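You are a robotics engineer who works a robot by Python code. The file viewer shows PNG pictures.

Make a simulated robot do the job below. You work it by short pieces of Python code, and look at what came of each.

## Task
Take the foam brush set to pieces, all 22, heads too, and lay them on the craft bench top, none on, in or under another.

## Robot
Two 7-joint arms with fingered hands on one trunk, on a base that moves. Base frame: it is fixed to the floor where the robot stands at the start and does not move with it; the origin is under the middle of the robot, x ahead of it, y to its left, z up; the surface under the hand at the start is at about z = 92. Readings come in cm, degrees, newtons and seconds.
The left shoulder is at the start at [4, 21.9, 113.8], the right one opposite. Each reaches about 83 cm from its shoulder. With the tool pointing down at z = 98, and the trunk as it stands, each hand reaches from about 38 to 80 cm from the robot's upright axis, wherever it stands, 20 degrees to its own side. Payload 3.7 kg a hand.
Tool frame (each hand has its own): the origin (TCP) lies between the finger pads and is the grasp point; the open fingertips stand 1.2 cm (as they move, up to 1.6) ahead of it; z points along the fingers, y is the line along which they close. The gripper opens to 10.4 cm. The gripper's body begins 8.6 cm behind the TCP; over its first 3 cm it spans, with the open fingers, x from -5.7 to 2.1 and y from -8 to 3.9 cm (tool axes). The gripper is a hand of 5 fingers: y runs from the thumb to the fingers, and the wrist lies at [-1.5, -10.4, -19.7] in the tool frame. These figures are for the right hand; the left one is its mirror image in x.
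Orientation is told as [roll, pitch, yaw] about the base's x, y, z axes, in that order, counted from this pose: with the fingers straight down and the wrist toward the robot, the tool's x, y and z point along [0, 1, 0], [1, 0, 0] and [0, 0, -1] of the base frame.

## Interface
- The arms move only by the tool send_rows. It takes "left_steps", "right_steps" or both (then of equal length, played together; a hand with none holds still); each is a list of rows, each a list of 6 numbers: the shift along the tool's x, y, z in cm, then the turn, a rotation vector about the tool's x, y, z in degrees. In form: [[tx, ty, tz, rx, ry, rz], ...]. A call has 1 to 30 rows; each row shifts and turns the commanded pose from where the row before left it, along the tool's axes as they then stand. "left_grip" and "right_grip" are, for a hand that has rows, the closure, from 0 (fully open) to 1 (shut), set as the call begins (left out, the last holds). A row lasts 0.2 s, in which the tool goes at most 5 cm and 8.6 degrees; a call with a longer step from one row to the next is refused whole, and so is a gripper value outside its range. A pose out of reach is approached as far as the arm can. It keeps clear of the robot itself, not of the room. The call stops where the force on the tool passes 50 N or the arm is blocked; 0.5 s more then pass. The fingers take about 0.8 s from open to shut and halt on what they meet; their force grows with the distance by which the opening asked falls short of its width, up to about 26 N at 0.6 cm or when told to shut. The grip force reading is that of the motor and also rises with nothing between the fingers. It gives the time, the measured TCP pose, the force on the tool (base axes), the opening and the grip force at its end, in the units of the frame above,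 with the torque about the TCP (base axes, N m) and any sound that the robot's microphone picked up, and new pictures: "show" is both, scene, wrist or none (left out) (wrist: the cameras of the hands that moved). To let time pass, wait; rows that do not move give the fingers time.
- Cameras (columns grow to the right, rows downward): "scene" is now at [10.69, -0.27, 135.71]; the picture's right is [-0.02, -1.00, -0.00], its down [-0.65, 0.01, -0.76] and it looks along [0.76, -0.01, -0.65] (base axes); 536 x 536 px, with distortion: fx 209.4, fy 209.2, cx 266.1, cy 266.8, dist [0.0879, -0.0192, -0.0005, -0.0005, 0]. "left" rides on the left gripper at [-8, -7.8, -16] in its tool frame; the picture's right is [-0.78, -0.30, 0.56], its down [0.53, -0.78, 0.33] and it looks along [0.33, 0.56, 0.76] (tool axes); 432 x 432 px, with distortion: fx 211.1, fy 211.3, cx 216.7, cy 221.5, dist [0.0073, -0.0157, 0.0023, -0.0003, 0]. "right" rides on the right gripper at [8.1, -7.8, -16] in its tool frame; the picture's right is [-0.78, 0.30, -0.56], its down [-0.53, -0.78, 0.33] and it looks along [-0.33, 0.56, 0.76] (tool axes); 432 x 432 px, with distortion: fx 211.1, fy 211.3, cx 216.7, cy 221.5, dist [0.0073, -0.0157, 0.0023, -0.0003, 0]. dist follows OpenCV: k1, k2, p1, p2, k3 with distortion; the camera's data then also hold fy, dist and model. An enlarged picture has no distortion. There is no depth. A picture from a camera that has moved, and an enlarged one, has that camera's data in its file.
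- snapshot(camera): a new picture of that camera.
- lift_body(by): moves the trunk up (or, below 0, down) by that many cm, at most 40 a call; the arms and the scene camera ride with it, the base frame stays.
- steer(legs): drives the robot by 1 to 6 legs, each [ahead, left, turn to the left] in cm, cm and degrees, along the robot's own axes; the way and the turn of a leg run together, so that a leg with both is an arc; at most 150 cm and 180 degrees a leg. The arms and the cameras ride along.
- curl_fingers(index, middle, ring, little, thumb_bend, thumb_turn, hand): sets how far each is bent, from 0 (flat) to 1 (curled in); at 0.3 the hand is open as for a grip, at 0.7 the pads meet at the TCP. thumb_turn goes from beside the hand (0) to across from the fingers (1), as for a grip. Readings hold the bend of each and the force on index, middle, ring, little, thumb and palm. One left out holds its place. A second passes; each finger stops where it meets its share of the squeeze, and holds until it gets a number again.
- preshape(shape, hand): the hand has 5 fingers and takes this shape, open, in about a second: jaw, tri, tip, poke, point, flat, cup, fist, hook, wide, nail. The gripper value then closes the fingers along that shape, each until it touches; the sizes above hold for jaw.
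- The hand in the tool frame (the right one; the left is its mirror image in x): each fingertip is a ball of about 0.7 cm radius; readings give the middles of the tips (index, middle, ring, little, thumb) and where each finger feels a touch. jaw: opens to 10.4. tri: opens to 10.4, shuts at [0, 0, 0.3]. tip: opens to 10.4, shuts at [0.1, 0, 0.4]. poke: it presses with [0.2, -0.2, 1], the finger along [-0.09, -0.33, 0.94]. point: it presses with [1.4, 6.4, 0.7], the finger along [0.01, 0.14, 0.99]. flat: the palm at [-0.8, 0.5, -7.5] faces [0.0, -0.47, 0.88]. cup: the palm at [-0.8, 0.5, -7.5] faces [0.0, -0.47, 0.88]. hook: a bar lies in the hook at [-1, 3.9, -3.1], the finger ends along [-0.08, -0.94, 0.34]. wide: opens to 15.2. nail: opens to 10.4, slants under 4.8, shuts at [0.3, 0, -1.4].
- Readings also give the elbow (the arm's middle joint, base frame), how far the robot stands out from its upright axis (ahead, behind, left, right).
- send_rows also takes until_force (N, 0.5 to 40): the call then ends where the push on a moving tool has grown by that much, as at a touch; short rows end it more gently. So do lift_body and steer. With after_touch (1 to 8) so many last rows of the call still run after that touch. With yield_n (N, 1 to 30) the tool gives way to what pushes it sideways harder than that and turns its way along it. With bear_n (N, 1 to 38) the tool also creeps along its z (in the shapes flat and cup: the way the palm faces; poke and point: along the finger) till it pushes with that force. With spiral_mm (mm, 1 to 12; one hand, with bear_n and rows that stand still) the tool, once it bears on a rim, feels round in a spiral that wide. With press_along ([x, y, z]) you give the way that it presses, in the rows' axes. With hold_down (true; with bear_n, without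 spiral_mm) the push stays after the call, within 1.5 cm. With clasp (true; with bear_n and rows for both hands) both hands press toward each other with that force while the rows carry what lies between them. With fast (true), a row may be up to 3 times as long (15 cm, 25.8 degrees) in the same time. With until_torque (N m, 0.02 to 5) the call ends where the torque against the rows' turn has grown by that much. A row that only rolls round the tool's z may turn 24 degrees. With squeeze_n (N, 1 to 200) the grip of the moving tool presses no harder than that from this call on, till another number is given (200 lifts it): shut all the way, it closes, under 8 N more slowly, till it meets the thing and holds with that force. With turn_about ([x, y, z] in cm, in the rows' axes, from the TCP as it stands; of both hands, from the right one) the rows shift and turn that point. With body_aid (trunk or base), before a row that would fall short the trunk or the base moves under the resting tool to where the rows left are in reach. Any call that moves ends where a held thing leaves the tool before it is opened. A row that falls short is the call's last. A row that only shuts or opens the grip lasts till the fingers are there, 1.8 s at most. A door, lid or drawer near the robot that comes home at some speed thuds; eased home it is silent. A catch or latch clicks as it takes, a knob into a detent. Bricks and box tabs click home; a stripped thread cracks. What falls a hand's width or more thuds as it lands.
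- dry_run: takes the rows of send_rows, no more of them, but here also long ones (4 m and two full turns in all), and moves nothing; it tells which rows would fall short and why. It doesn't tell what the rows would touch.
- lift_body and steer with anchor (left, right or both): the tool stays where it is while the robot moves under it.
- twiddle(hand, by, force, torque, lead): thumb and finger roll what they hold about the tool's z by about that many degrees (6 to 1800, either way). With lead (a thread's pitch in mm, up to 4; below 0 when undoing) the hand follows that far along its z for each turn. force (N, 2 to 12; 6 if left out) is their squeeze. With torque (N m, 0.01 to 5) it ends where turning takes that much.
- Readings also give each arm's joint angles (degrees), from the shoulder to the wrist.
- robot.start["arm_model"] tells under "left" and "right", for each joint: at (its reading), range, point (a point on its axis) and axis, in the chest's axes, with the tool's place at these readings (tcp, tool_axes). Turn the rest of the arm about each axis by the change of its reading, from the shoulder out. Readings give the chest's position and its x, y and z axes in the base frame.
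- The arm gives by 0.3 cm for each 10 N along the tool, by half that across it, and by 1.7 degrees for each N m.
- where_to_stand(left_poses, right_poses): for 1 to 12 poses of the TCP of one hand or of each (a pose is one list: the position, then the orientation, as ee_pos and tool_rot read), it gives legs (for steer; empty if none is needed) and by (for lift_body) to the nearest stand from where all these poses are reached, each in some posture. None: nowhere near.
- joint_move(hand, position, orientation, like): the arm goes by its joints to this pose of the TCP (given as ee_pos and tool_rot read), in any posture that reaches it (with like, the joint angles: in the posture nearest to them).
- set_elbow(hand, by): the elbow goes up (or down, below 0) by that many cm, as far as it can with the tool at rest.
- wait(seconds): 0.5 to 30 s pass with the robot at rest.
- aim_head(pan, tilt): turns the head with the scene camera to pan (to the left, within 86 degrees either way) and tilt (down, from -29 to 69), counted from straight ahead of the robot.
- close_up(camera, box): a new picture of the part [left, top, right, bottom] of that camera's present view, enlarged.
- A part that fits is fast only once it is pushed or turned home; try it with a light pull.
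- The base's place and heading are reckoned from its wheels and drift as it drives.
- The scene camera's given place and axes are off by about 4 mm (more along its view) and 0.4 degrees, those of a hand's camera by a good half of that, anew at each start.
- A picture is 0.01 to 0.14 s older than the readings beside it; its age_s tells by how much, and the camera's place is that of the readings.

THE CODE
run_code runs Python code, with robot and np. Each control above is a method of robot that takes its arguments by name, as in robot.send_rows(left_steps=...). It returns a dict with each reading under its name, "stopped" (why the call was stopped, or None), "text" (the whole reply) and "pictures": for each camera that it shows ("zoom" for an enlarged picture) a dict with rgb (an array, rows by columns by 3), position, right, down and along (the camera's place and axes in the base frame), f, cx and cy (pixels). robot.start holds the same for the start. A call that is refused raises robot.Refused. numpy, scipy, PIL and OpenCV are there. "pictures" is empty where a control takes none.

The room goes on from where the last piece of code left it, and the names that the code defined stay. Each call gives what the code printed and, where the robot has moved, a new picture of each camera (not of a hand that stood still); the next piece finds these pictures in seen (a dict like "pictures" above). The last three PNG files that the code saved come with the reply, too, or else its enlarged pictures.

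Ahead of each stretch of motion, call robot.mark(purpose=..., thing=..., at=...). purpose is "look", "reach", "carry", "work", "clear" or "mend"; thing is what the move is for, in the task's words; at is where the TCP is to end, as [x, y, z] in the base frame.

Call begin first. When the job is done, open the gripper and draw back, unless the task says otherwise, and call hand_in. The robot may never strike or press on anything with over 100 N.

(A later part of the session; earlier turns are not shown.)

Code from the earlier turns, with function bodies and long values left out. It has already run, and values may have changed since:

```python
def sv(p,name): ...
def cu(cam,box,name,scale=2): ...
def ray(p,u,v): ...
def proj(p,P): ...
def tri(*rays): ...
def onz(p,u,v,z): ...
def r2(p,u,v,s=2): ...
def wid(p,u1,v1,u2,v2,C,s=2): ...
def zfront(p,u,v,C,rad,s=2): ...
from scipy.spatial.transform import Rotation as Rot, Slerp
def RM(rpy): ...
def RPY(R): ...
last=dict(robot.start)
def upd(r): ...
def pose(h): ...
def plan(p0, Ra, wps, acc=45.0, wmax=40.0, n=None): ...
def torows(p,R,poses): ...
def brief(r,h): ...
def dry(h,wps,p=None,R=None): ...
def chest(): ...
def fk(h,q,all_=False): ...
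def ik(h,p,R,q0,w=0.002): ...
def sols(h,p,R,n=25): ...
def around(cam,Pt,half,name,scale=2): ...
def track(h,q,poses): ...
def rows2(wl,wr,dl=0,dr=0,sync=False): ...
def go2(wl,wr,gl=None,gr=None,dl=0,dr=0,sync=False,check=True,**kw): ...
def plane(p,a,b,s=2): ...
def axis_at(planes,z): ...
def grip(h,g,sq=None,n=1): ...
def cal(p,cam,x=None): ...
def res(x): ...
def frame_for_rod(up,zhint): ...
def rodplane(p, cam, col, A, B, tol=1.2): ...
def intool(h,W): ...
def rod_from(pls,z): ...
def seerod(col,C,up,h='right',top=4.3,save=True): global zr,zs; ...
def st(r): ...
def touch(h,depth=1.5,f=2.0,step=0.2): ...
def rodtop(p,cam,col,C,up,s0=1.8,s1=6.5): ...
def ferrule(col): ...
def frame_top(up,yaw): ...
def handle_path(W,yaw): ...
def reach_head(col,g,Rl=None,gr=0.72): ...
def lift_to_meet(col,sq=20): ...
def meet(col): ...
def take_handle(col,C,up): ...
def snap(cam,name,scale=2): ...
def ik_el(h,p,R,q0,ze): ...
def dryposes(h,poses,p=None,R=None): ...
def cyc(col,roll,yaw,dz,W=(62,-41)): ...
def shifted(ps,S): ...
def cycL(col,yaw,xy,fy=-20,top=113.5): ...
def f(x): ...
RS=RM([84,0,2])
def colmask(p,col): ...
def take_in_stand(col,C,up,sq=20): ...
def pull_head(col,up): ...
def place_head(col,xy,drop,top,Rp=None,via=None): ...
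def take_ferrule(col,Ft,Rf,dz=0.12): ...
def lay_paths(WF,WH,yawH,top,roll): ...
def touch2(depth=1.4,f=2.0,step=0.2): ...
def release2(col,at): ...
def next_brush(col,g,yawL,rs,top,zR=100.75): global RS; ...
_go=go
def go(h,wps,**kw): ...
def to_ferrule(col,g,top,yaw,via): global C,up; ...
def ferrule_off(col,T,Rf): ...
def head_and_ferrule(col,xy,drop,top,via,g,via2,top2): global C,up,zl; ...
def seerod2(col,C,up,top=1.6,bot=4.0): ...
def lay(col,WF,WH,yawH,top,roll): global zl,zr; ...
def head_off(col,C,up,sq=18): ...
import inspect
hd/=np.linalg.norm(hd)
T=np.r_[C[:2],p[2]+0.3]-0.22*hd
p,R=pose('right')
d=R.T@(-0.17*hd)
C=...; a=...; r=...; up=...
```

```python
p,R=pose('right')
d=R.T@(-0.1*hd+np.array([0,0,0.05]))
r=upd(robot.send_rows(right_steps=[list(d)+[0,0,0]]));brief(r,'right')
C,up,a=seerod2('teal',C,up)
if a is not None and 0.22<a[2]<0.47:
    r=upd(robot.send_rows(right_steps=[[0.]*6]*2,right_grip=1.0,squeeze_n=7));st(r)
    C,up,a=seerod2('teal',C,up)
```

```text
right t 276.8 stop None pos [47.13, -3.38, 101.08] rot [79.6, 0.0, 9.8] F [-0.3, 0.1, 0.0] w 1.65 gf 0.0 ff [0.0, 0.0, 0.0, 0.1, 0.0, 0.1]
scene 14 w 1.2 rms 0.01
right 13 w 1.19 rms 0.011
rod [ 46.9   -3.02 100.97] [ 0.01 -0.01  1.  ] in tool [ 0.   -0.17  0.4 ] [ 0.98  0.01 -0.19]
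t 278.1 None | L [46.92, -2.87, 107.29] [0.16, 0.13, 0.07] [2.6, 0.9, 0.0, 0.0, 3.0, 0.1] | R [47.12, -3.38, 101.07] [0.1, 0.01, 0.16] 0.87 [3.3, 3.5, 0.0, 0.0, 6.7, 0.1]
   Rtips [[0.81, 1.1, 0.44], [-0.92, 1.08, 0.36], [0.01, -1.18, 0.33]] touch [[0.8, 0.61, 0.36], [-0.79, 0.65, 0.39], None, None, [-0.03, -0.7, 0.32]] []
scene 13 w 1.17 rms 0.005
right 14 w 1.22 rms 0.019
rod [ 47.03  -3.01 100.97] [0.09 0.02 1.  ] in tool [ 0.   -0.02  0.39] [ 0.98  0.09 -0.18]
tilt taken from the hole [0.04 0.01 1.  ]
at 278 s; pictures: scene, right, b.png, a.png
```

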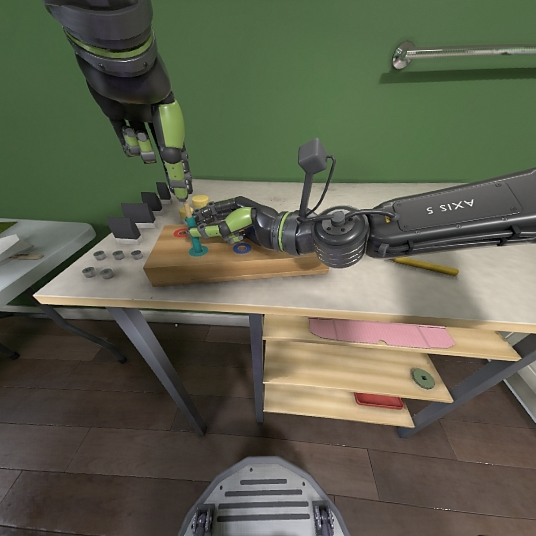

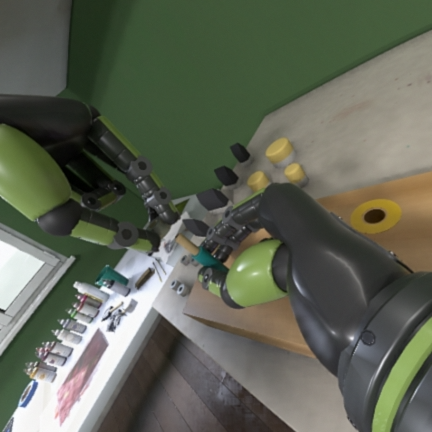

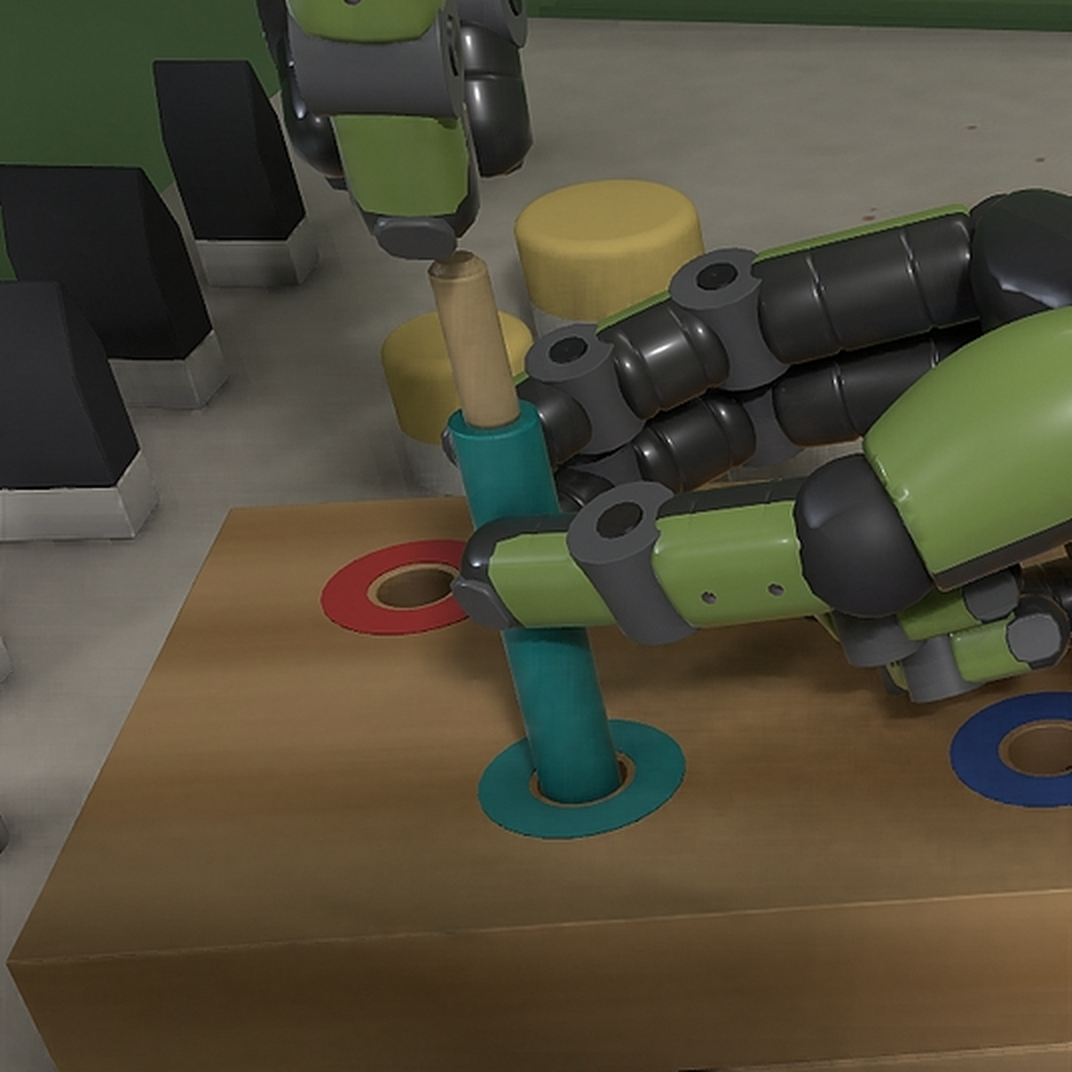

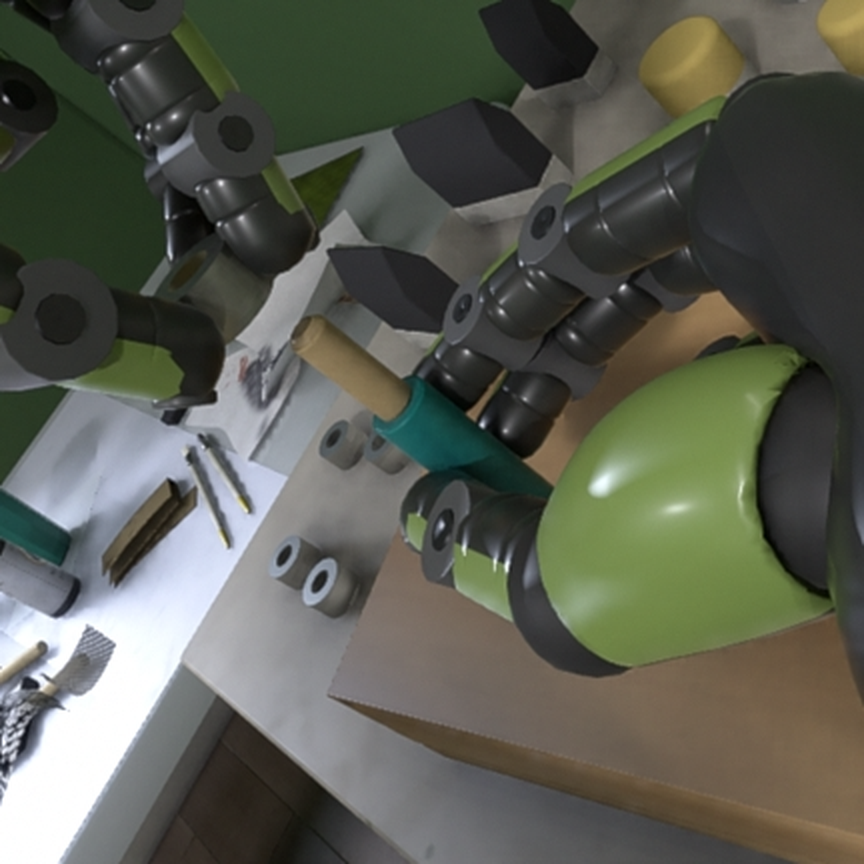

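```python
WF=np.array([45.7,9.5,93.3]);WH=np.array([51,-58,93.35])
wl,wr=lay_paths(WF,WH,-30,111,78)
L,Rw=rows2(wl,wr,0,2,False)
d=robot.dry_run(left_steps=L[:30],right_steps=Rw[:30])['text'];print(len(L),d[:900])
if 'fall short' not in d:
    WH=lay('teal',WF,WH,-30,111,78)
```

```text
26 every row is in reach
left fingertips at the last pose, as now bent (base frame): [[46.3, 8.5, 93.3], [46.6, 10.3, 93.4], [45.1, 11.9, 99.9], [45.0, 13.1, 100.4], [44.1, 9.4, 93.5]]
right fingertips at the last pose, as now bent (base frame): [[52.5, -58.0, 93.5], [51.7, -59.4, 93.8], [50.0, -58.7, 100.5], [49.5, -59.5, 101.3], [50.1, -57.5, 93.8]]
left t 284.4 stop None pos [45.69, 9.51, 93.81] rot [-0.1, 0.0, 0.2] F [0.7, -0.2, -0.1] w 0.68 gf 4.0 ff [2.8, 1.3, 0.0, 0.0, 3.5, 0.0]
right t 284.4 stop None pos [51.23, -58.01, 94.06] rot [-11.8, 0.0, -29.8] F [0.4, 0.5, -0.5] w 0.87 gf 6.8 ff [2.7, 3.5, 0.0, 0.0, 6.3, 0.0]
[-11.7, 129.4, 16.7, 104.8, -90.1, 69.8, -122.6] [15.74, -60.3, 116.77] [[0.9, 0.58, 0.27], [-0.85, 0.62, 0.47], None, None, [-0.01, -0.64, 0.33]] [[-0.49, 0.29, 0.44], [0.49, 0.46, 0.42], None, None, [-0.03, -1.08, 0.24]]
right t 285.9 stop stopped in row 5 (right hand): the force on the tool changed by as much as was asked; the commanded pose now lies on the row's line, as far along as the tool got pos [51.33, -58.08, 93.47] rot [-11.8, 0.0, -29.8] F [0.8, -0.4, -0.8] w 0.86 gf 7.0 ff [3.0, 3.5, 0.1, 0.0, 6.4, 0.0]
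left t 287.4 stop stopped in row 5 (left hand): the force on the tool changed by as much as was asked; the commanded pose now lies on the row's line, as far along as the tool got pos [45.96, 9.51, 93.27] rot [-0.2, 0.0, 0.2] F [0.3, -0.1, 0.3] w 0.67 gf 4.2 ff [3.1, 1.2, 0.0, 0.0, 3.5, 0.0]
at 287 s; pictures: scene, right, left, a.png, b.png
```

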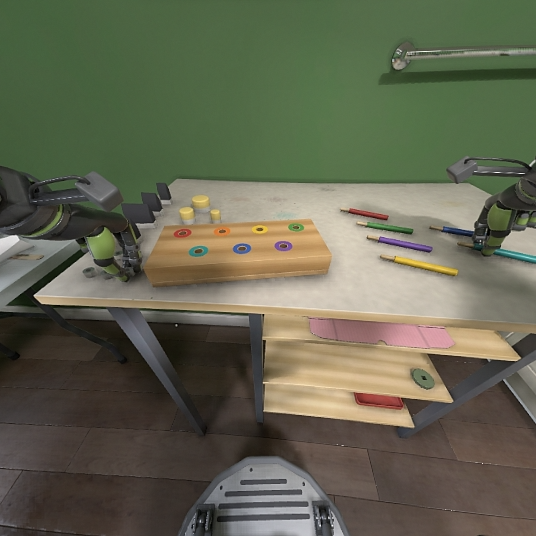

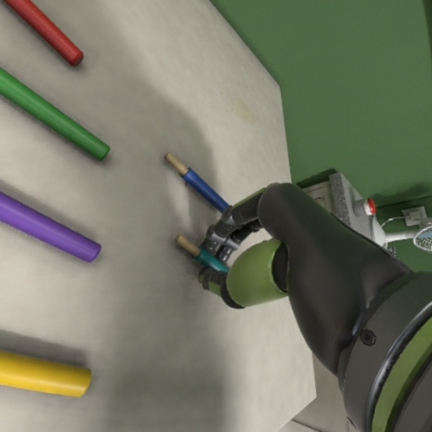

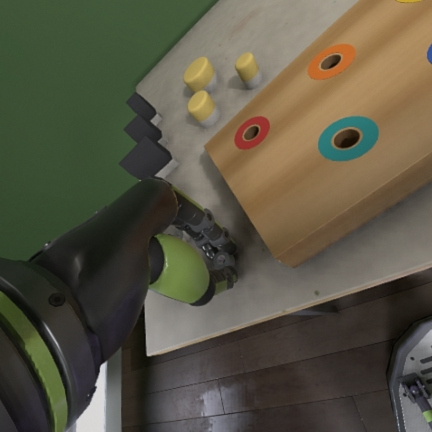

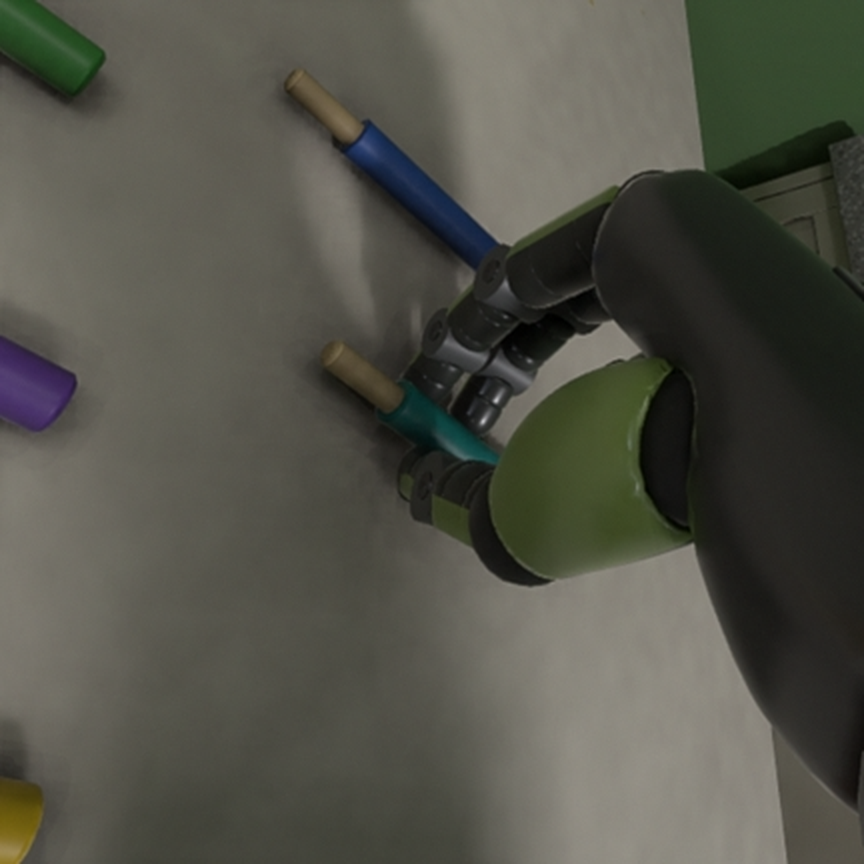

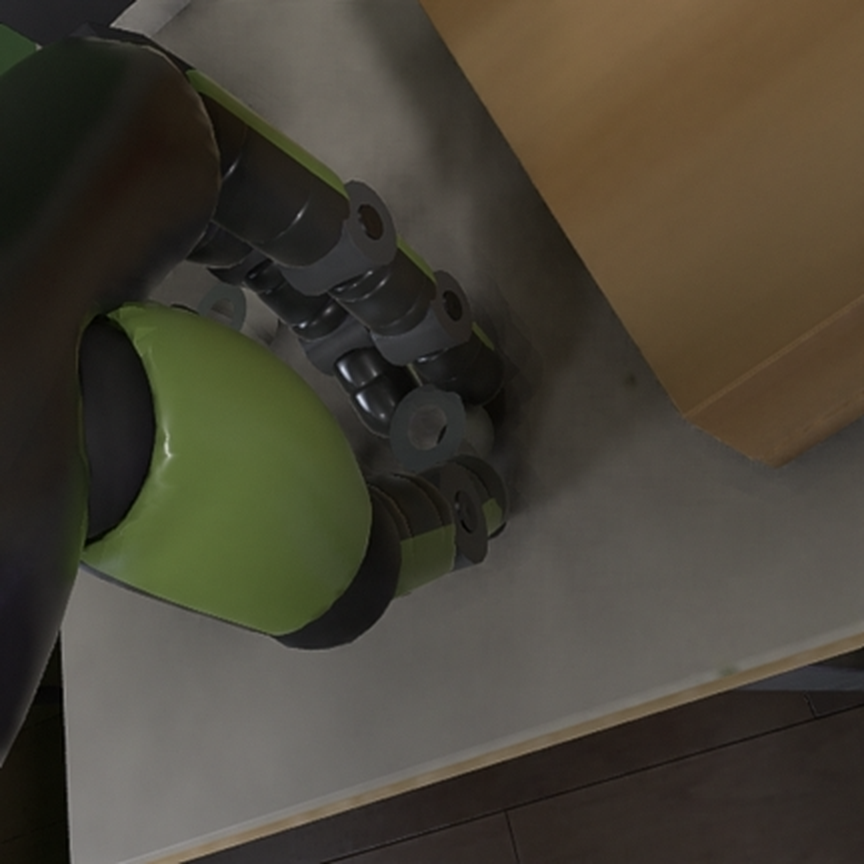

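```python
release2('teal',WH+[0,0,10])
pl,Rl=pose('left');pr,Rr=pose('right')
r=go2([(pl+[0,0,3],None,7,1),(pl+[-4,0,12],None,18,0)],[(pr+[0,0,3],None,7,1),(pr+[-4,2,12],None,18,0)])
s=snap('scene','s.png')
print(r['text'])
```

```text
left t 288.9 stop None pos [45.75, 9.46, 93.24] rot [-0.2, 0.0, 0.2] F [0.3, -0.4, 0.4] w 3.4 gf 0.1 ff [0.0, 0.0, 0.0, 0.1, 0.0, 0.0]
right t 288.9 stop None pos [51.16, -58.12, 93.52] rot [-11.9, 0.0, -29.8] F [1.0, -0.3, 0.1] w 2.77 gf 0.0 ff [0.0, 0.0, 0.0, 0.0, 0.0, 0.0]
left t 290.8 stop None pos [41.74, 9.52, 105.29] rot [-0.2, 0.0, 0.2] F [0.1, -1.0, -0.6] w 3.41 gf 0.1 ff [0.0, 0.0, 0.1, 0.1, 0.1, 0.0]
right t 290.8 stop None pos [47.15, -55.94, 105.46] rot [-11.8, 0.0, -29.8] F [1.3, 0.4, -0.4] w 2.77 gf 0.0 ff [0.0, 0.0, 0.1, 0.0, 0.1, 0.0]
clock: 290.8
left_ee_pos: [41.74, 9.52, 105.29]
left_tool_rot: [-0.2, 0.0, 0.2]
left_ft_force: [0.1, -1.0, -0.6]
left_wrist_torque: [-0.01, -0.02, 0.0]
left_grip_width: 3.41
left_gripper_force: 0.1
left_shape: tri
left_bend: [0.58, 0.58, 0.95, 0.96, 0.57, 1.0]
left_finger forces: [0.0, 0.0, 0.1, 0.1, 0.1, 0.0]
left_fingertips: [[-0.7, 2.35, 0.37], [0.86, 2.26, 0.36], [2.48, -0.72, -5.65], [3.61, -0.74, -6.18], [-0.01, -2.35, 0.33]]
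left_joint angles: [141.9, 59.8, -88.8, 116.6, 103.1, -99.3, 58.3]
left_elbow: [20.82, 34.43, 110.87]
right_ee_pos: [47.15, -55.94, 105.46]
right_tool_rot: [-11.8, 0.0, -29.8]
right_ft_force: [1.3, 0.4, -0.4]
right_wrist_torque: [-0.02, 0.0, -0.01]
right_grip_width: 2.77
right_gripper_force: 0.0
right_shape: tri
right_bend: [0.6, 0.59, 0.95, 0.96, 0.59, 1.0]
right_finger forces: [0.0, 0.0, 0.1, 0.0, 0.1, 0.0]
right_fingertips: [[0.93, 2.13, 0.47], [-0.95, 2.11, 0.33], [-2.47, -0.7, -5.47], [-3.54, -0.78, -6.2], [-0.03, -2.25, 0.26]]
right_joint angles: [-1.4, 134.9, 22.1, 98.5, -77.6, 82.2, -132.6]
right_elbow: [11.96, -57.94, 119.66]
left joints allow a turn about the tool's z of: [130.0, -110.0]
right joints allow a turn about the tool's z of: [60.0, -30.0]
trunk travel left (down, up): [-20.4, 26.7]
robot x, y, heading: [6.02, -13.71, -0.1]
stands out: [46.8, 43.5, 54.9, 51.6]
chest position: [5.91, -13.92, 96.77]
chest axes: [[1.0, -0.0027, 0.0001], [0.0027, 1.0, 0.0002], [-0.0001, -0.0002, 1.0]]
head pan, tilt: [-1.0, 40.4]
at 291 s; pictures: scene, right, left, s.png
```

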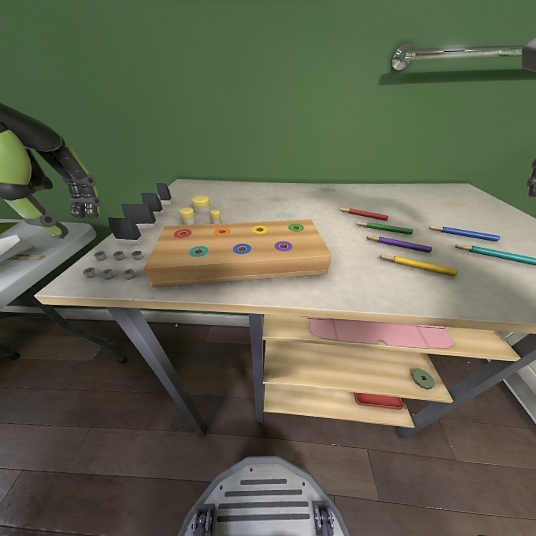

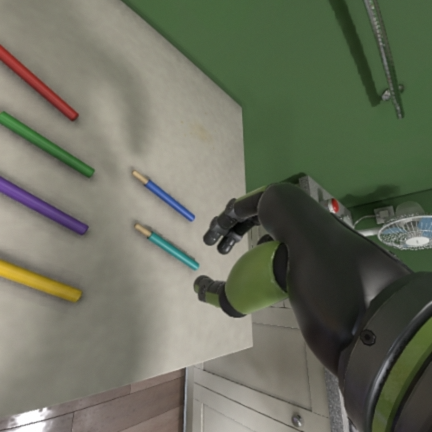

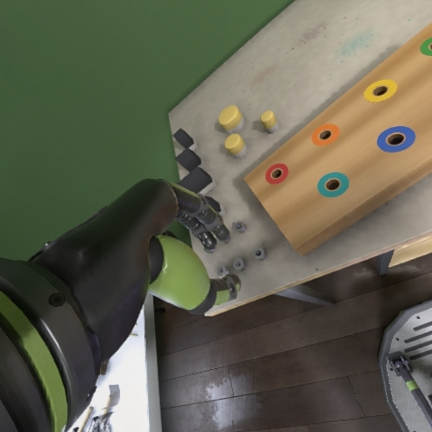

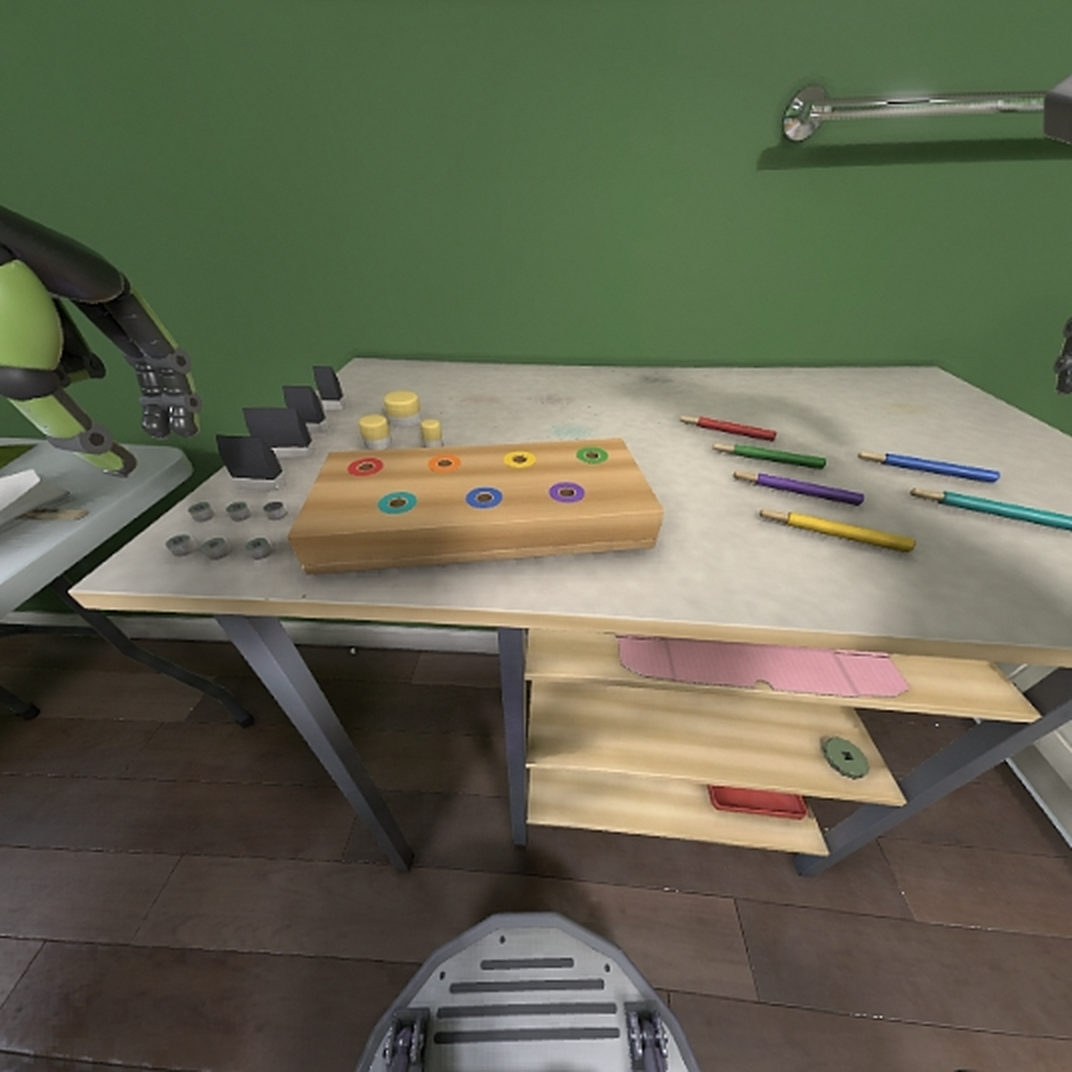

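```python
robot.mark(purpose='look',thing='handle of the orange brush, which flew off to the left',at=list(pose('left')[0]))
r=upd(robot.aim_head(pan=70,tilt=50))
s=snap('scene','s.png')
```

```text
at 293 s; pictures: scene, s.png
```

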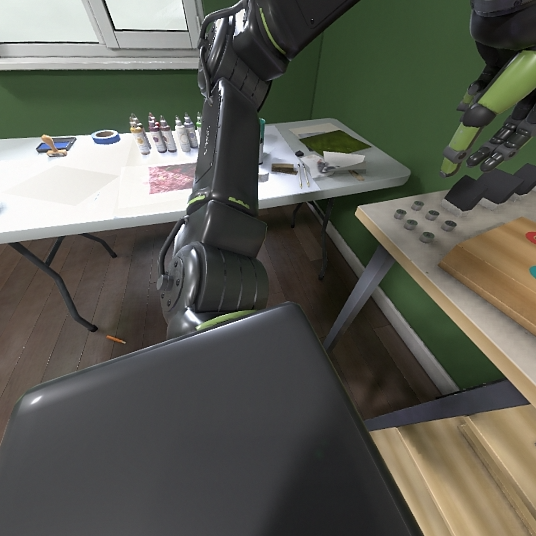

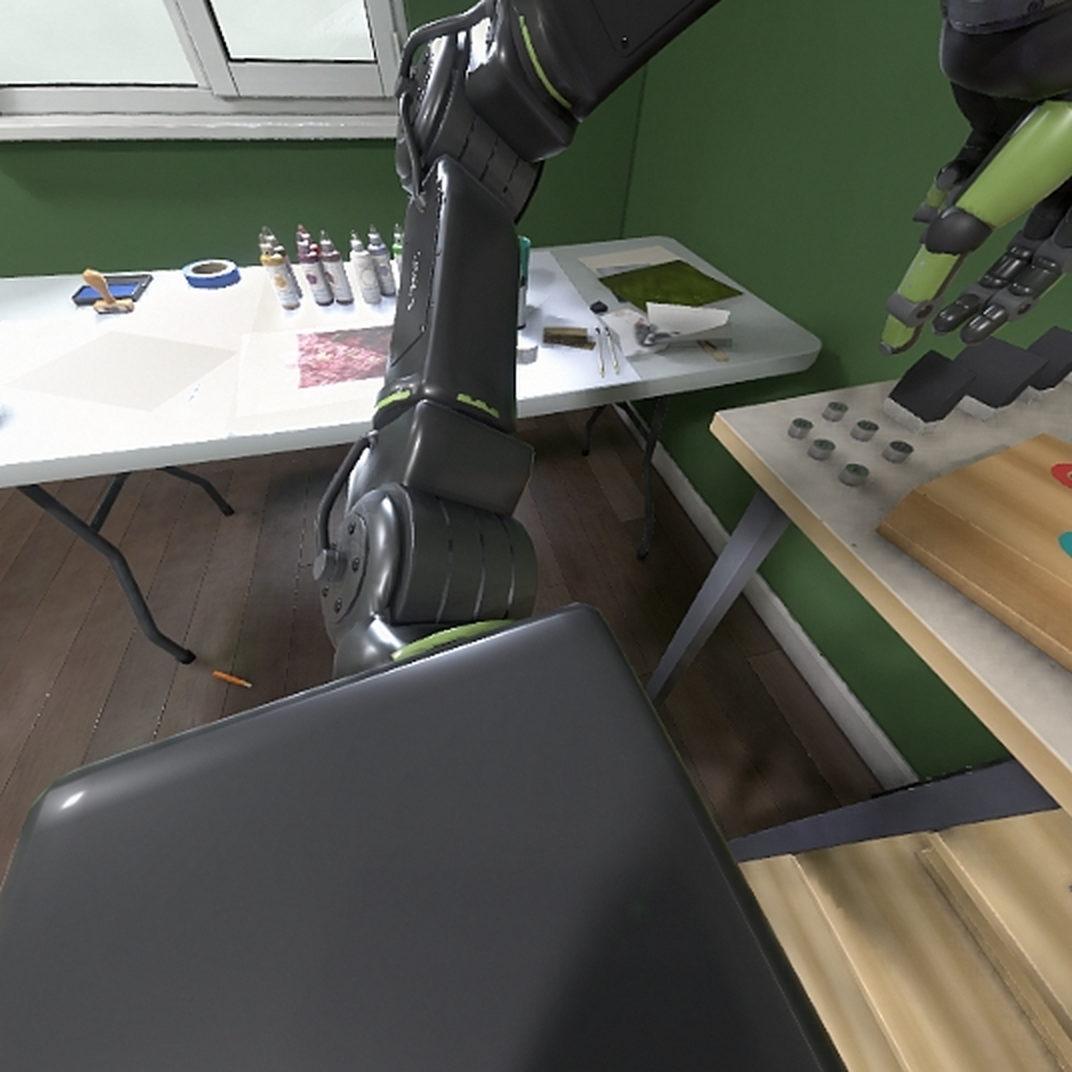

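```python
z=cu('scene',[80,300,160,380],'a.png')
sc=s
def fl(p,u,v,zz=0,sc_=2):
    o,d=r2(p,u,v,sc_);return o+d*(zz-o[2])/d[2]
for n,(u,v,zz) in dict(h1=(214,673,.6),h2=(251,686,.5),footL=(186,662,0),footLfar=(229,516,0),footR=(642,560,0),footRfar=(586,457,0),edge1=(0,466,74),edge2=(520,400,74),edge3=(800,355,74),corner=(822,340,74),far1=(670,237,74),far2=(0,280,74),skirt1=(660,470,0),skirt2=(880,785,0),benchc=(714,412,92.2)).items():
    print(n,fl(sc,u,v,zz).round(1))
print(sc['position'],sc['along'])
print(robot.start['arm_model']['left'])
```

```text
h1 [-55.   68.5   0.6]
h2 [-45.8  61.1   0.5]
footL [-62.6  75.1   0. ]
footLfar [-56.7 131.8   0. ]
footR [75.8 61.8  0. ]
footRfar [ 80.8 118.6  -0. ]
edge1 [-43.7  65.3  74. ]
edge2 [31.8 58.3 74. ]
edge3 [88.6 52.8 74. ]
corner [96.7 55.9 74. ]
far1 [102.1 123.1  74. ]
far2 [-66.  141.4  74. ]
skirt1 [105.9 100.3  -0. ]
skirt2 [ 94.2 -14.    0. ]
benchc [40.5 22.  92.2]
[ 10.55  -6.69 117.37] [ 0.22  0.6  -0.77]
{'at': [131.33, 24.16, -86.19, 81.86, 93.13, -96.06, 58.1], 'range': [[-66.0, 170.0], [-23.0, 147.0], [-147.0, 147.0], [2.0, 144.0], [-164.0, 164.0], [-115.0, 115.0], [-172.0, 172.0]], 'point': [[3.89, 15.16, 0.05], [3.89, 22.01, 0.04], [10.41, 25.91, 5.78], [26.14, 33.19, 19.81], [30.76, 26.36, 24.68], [37.87, 9.58, 32.7], [41.18, 9.57, 28.31]], 'axis': [[0.0, -1.0, 0.0008], [-0.6611, 0.0006, 0.7503], [-0.6846, -0.4098, -0.6028], [0.68, -0.0612, -0.7307], [-0.3568, 0.8429, -0.4026], [-0.6767, -0.5304, -0.5107], [-0.6028, 0.0008, 0.7979]], 'slides': [False, False, False, False, False, False, False], 'tcp': [48.34, 8.05, 12.99], 'tool_axes': [[-0.0014, 1.0, -0.002], [1.0, 0.0014, 0.0012], [0.0012, -0.002, -1.0]]}
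at 293 s; pictures: a.png
```

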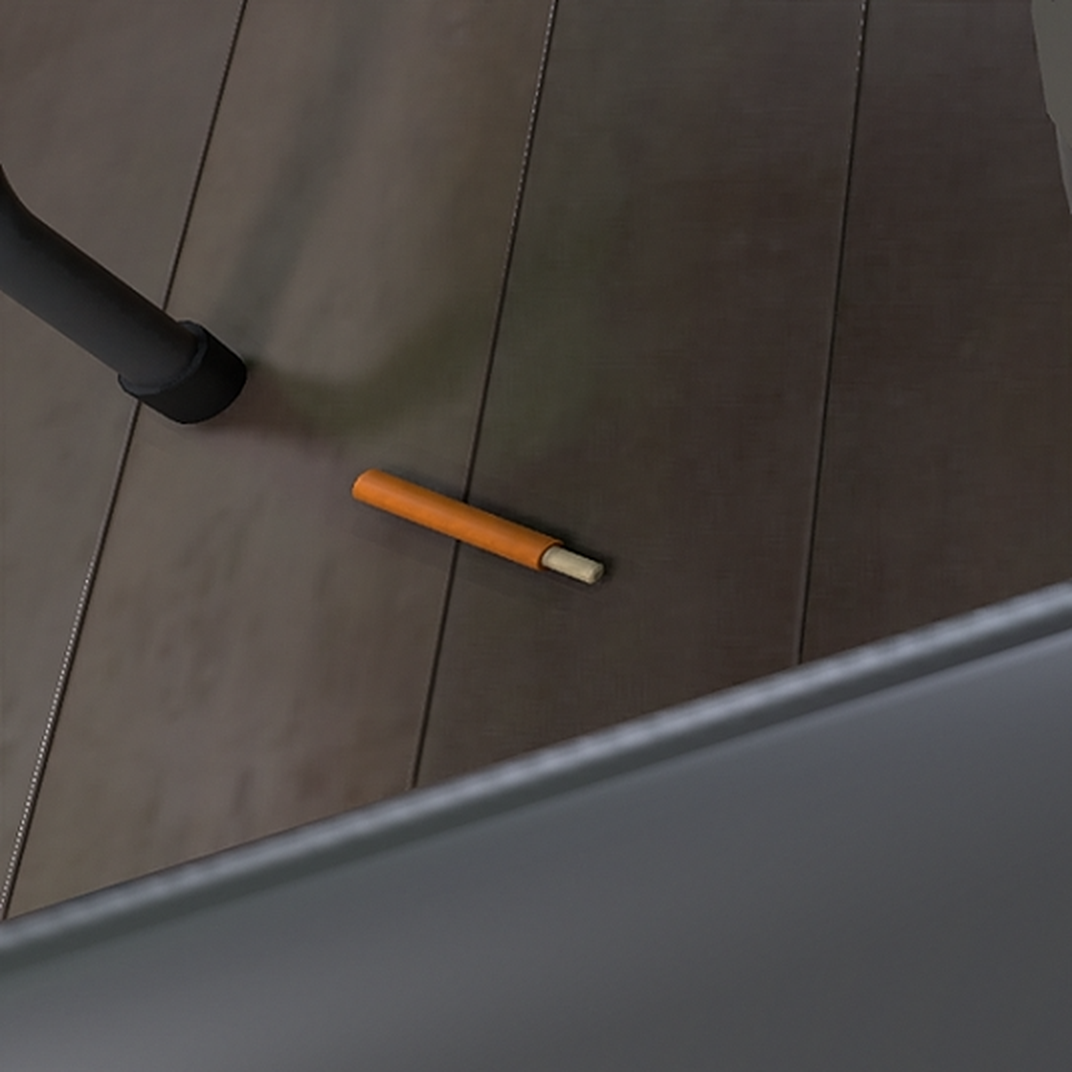

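```python
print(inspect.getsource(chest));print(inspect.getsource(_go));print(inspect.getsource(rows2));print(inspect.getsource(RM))
Hm=np.array([-50.4,64.8,1.1])
for yaw in (51,):
    r=robot.where_to_stand(left_poses=[list(Hm)+[0,0,yaw],list(Hm+[0,0,-0.8])+[0,0,yaw]]);print(r['text'][:500])
r=robot.where_to_stand(left_poses=[[97.5,41.4,0.8,0,0,0]]);print(r['text'][:500])
r=robot.where_to_stand(left_poses=[[97.5,41.4,0.8,0,-15,0]]);print(r['text'][:500])
print([k for k in robot.start.keys()])
print(robot.start['text'][:3000])
```

```text
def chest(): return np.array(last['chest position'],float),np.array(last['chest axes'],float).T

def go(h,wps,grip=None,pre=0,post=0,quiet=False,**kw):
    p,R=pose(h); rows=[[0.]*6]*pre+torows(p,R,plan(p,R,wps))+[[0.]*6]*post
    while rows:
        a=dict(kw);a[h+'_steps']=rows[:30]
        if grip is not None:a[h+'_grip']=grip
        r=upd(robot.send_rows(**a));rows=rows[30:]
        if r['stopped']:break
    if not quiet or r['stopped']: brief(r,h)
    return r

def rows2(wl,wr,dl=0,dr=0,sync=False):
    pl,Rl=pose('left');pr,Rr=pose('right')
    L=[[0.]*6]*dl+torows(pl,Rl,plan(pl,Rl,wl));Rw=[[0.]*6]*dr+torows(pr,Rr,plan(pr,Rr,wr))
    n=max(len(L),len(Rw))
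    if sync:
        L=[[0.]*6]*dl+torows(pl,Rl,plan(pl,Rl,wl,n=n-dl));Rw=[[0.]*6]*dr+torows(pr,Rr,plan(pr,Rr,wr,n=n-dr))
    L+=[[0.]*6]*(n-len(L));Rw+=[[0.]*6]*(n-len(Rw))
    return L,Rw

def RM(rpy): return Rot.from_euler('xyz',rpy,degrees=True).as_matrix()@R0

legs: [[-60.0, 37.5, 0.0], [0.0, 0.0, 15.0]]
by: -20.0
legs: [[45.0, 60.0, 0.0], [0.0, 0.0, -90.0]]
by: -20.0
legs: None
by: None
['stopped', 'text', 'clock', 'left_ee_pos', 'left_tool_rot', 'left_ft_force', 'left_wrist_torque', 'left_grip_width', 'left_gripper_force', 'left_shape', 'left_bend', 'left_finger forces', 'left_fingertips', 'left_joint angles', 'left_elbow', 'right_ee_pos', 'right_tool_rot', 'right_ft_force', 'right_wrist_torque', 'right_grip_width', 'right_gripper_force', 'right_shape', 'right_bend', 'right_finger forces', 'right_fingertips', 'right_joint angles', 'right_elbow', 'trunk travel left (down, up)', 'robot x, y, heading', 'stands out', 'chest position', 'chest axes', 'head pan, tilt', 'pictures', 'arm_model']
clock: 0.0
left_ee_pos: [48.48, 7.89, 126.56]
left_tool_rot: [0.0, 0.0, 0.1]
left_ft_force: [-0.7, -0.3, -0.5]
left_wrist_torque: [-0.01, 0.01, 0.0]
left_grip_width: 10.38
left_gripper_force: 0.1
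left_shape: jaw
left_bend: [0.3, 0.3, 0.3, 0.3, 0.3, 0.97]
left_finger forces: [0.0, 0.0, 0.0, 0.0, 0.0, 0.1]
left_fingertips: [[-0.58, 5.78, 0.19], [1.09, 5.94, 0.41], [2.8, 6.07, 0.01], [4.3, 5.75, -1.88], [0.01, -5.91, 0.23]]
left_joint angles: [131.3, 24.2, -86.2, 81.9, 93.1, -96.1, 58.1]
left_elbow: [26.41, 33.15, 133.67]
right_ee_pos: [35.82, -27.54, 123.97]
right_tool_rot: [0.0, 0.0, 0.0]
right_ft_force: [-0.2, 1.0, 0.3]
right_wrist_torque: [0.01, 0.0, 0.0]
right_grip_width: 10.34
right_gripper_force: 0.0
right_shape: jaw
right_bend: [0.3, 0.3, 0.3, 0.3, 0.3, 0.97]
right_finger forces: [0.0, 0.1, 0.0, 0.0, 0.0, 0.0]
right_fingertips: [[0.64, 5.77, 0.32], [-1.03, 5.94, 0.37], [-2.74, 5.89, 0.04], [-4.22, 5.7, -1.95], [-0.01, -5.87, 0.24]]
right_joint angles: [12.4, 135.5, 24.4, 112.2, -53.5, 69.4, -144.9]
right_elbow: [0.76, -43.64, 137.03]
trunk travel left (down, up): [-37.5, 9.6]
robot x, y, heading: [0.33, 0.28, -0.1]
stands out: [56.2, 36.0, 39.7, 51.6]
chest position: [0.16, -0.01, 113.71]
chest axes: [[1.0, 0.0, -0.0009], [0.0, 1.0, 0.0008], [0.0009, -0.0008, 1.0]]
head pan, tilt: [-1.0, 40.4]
at 293 s; pictures: scene
```

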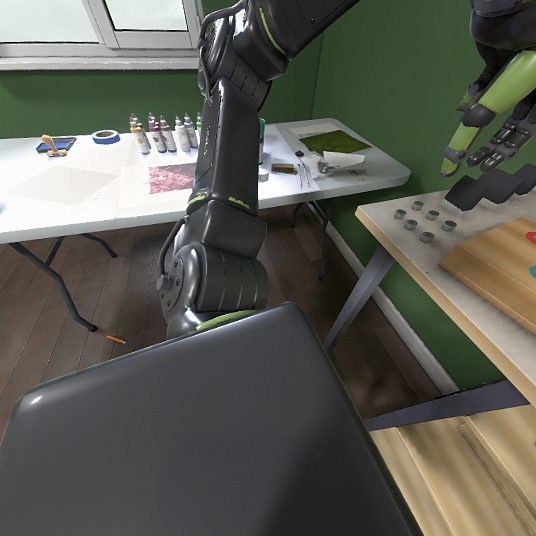

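```python
_chest=chest
HYP=[None]
def chest():
    if HYP[0] is None: return _chest()
    x,y,hd_,z=HYP[0];return np.array([x,y,z],float),Rot.from_euler('z',hd_,degrees=True).as_matrix()
ql=np.array(last['left_joint angles'])
HYP[0]=(0,0,0,76.4)
# max reach shoulder-wrist
for e in (2,8,12,16,20,30,40):
    q=ql.copy();q[3]=e;p,R,pts=fk('left',q,True);print(e,np.linalg.norm(pts[5]-pts[1]).round(1),np.linalg.norm(p-pts[5]).round(1),np.linalg.norm(pts[6]-pts[5]).round(1))
for (x,y,yaw) in [(28,38,34),(26,40,36),(30,34,25),(25,36,34),(20,42,50),(22,38,36)]:
    S=sols('left',[x,y,0.4],RM([0,0,yaw]),14)
    print(x,y,yaw,len(S))
    for q in S[::3]:
        p,R,pts=fk('left',q,True);print('   ',q.round(0),'el',pts[3].round(0),'wr',pts[5].round(0))
HYP[0]=None
```

```text
2 61.1 22.4 5.5
8 61.1 22.4 5.5
12 61.1 22.4 5.5
16 61.0 22.4 5.5
20 60.8 22.4 5.5
30 60.0 22.4 5.5
40 58.7 22.4 5.5
28 38 34 5
    [  -0.    2.   33.   36.  110.   -1. -109.] el [ 6. 24. 45.] wr [18. 33. 20.]
    [  7.  27. -63.  36. -45. -27. 140.] el [ 8. 35. 48.] wr [19. 33. 20.]
26 40 36 6
    [ -3.   5.  28.  36.  20.   1. -10.] el [ 4. 26. 45.] wr [17. 35. 20.]
    [  2.  27. -54.  36. -51. -25. 140.] el [ 6. 35. 48.] wr [17. 35. 20.]
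30 34 25 5
    [ -2.   6.  10.  36. -86.  -4. 102.] el [ 5. 26. 45.] wr [20. 31. 20.]
    [  21.   25. -109.   36.  -28.  -34.  157.] el [14. 34. 49.] wr [20. 31. 20.]
25 36 34 5
    [ -9.  13.  -9.  43. -70. -16. 114.] el [ 1. 29. 46.] wr [16. 31. 20.]
    [   6.  -10.   73.   43.   70.  -16. -106.] el [ 8. 18. 45.] wr [15. 31. 20.]
20 42 50 6
    [-11.   6.  23.  42. -79.  -9. 107.] el [-0. 26. 45.] wr [12. 35. 20.]
    [  17.   32. -114.   42.  -13.  -43.  172.] el [11. 37. 49.] wr [12. 35. 20.]
22 38 36 9
    [-12.  16. -10.  44. -73. -16. 121.] el [-1. 30. 46.] wr [13. 33. 20.]
    [ -10.    1.   30.   44.  144.   -1. -136.] el [ 0. 23. 45.] wr [13. 33. 20.]
    [  21.   29. -125.   44.  -18.  -45.  172.] el [13. 36. 49.] wr [13. 33. 20.]
at 293 s; pictures: none, as the robot has not moved
```

```python
def base(): return np.array(last['robot x, y, heading'],float)
def leg_to(x,y,h,b=None):
    b=base() if b is None else np.array(b,float)
    th=np.radians(h-b[2]);c,s=np.cos(np.radians(b[2])),np.sin(np.radians(b[2]))
    d=np.array([[c,s],[-s,c]])@(np.array([x,y])-b[:2])
    if abs(th)>1e-4:
        V=np.array([[np.sin(th),-(1-np.cos(th))],[1-np.cos(th),np.sin(th)]])/th;d=np.linalg.solve(V,d)
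    return [float(d[0]),float(d[1]),float(np.degrees(th))]
robot.mark(purpose='mend',thing='handle of the orange brush on the floor',at=[-50.4,64.8,1.1])
l=leg_to(-24,2,38);print(l)
r=upd(robot.steer(legs=[l]));print(r['stopped'],r['robot x, y, heading'],r['clock'],r['stands out'])
s=snap('scene','s.png')
```

```text
[-23.726002351346565, 25.066628388605192, 38.1]
None [-23.88, 1.8, 37.8] 295.3 [46.8, 43.5, 54.9, 51.5]
at 295 s; pictures: scene, right, left, s.png
```

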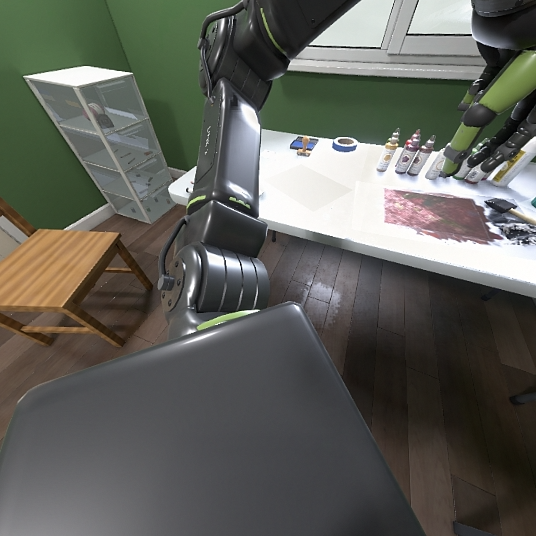

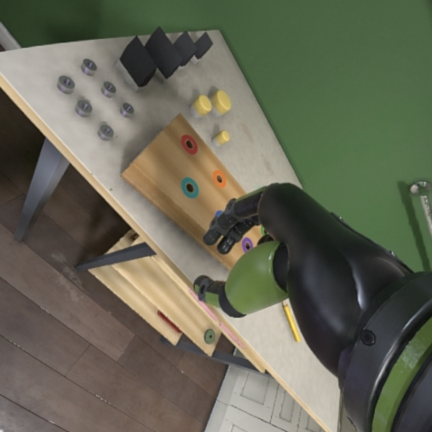

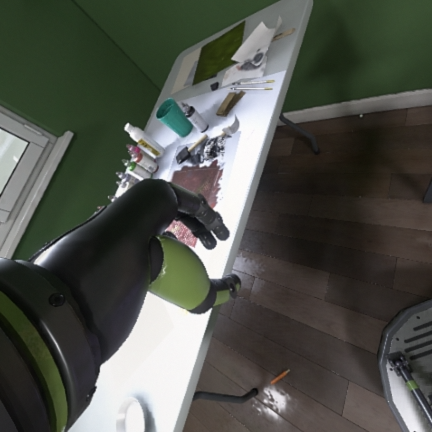

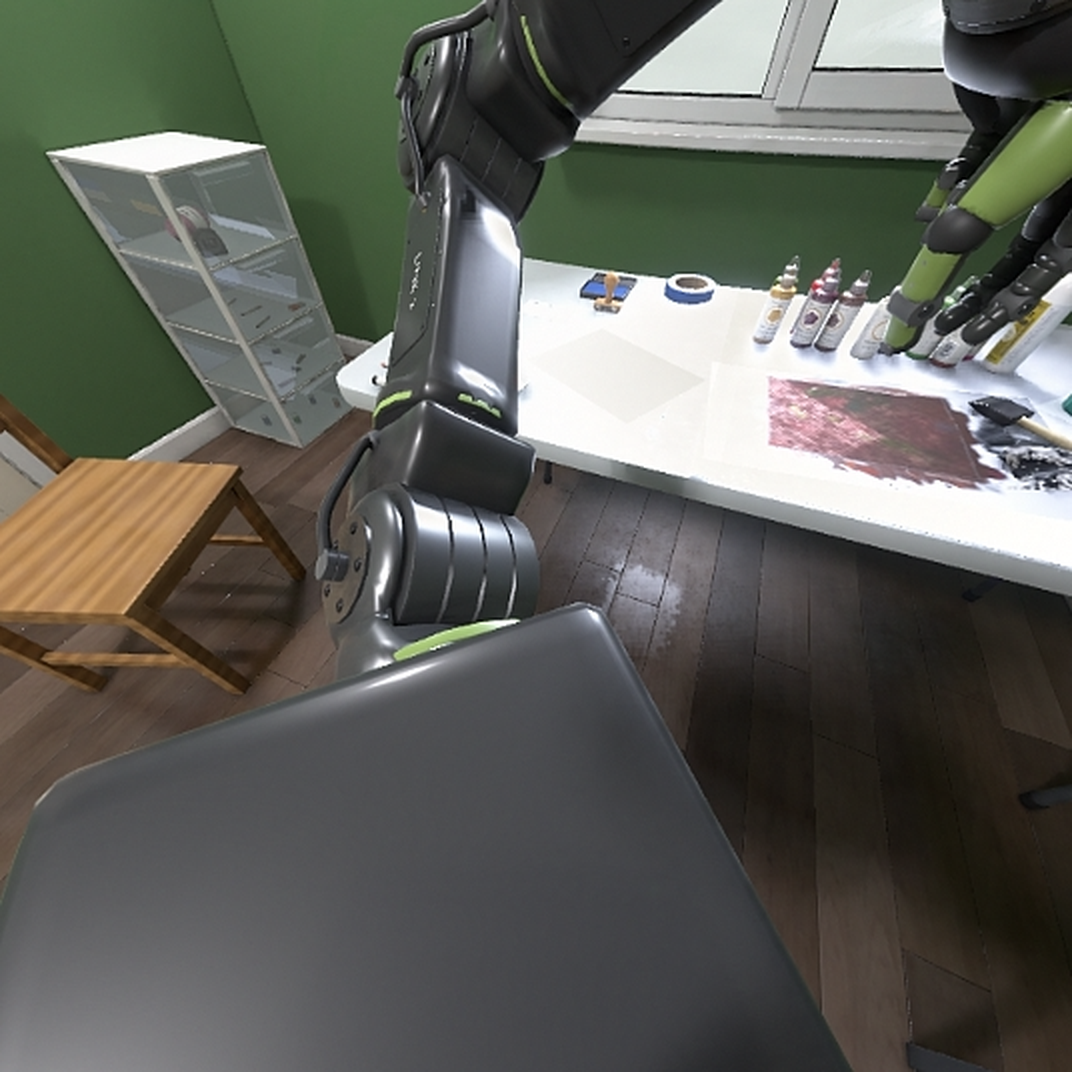

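```python
for n,(u,v,zz) in dict(chair1=(240,694,0),chair2=(300,580,0),chair3=(95,692,0),seat1=(130,615,45),seat2=(240,467,45),tablecorner=(338,378,74),edge=(800,510,74),footR=(1028,803,0),benchleg=(915,1060,0)).items():
    print(n,fl(s,u,v,zz).round(1))
zf=around('left',[97.5,41.4,0.8],36,'a.png')
zh=around('left',[-50.4,64.8,0.6],36,'b.png')
zg=cu('left',[250,70,432,252],'c.png')
print(zf['position'])
```

```text
chair1 [-112.1   26.7    0. ]
chair2 [-121.2   61.9    0. ]
chair3 [-147.6   16.9    0. ]
seat1 [-107.7   26.8   45. ]
seat2 [-119.3   66.4   45. ]
tablecorner [-82.5  70.3  74. ]
edge [-2.1 60.4 74. ]
footR [75.5 63.1  0. ]
benchleg [43.  12.8  0. ]
[-11.13  31.22 121.24]
at 295 s; pictures: a.png, b.png, c.png
```

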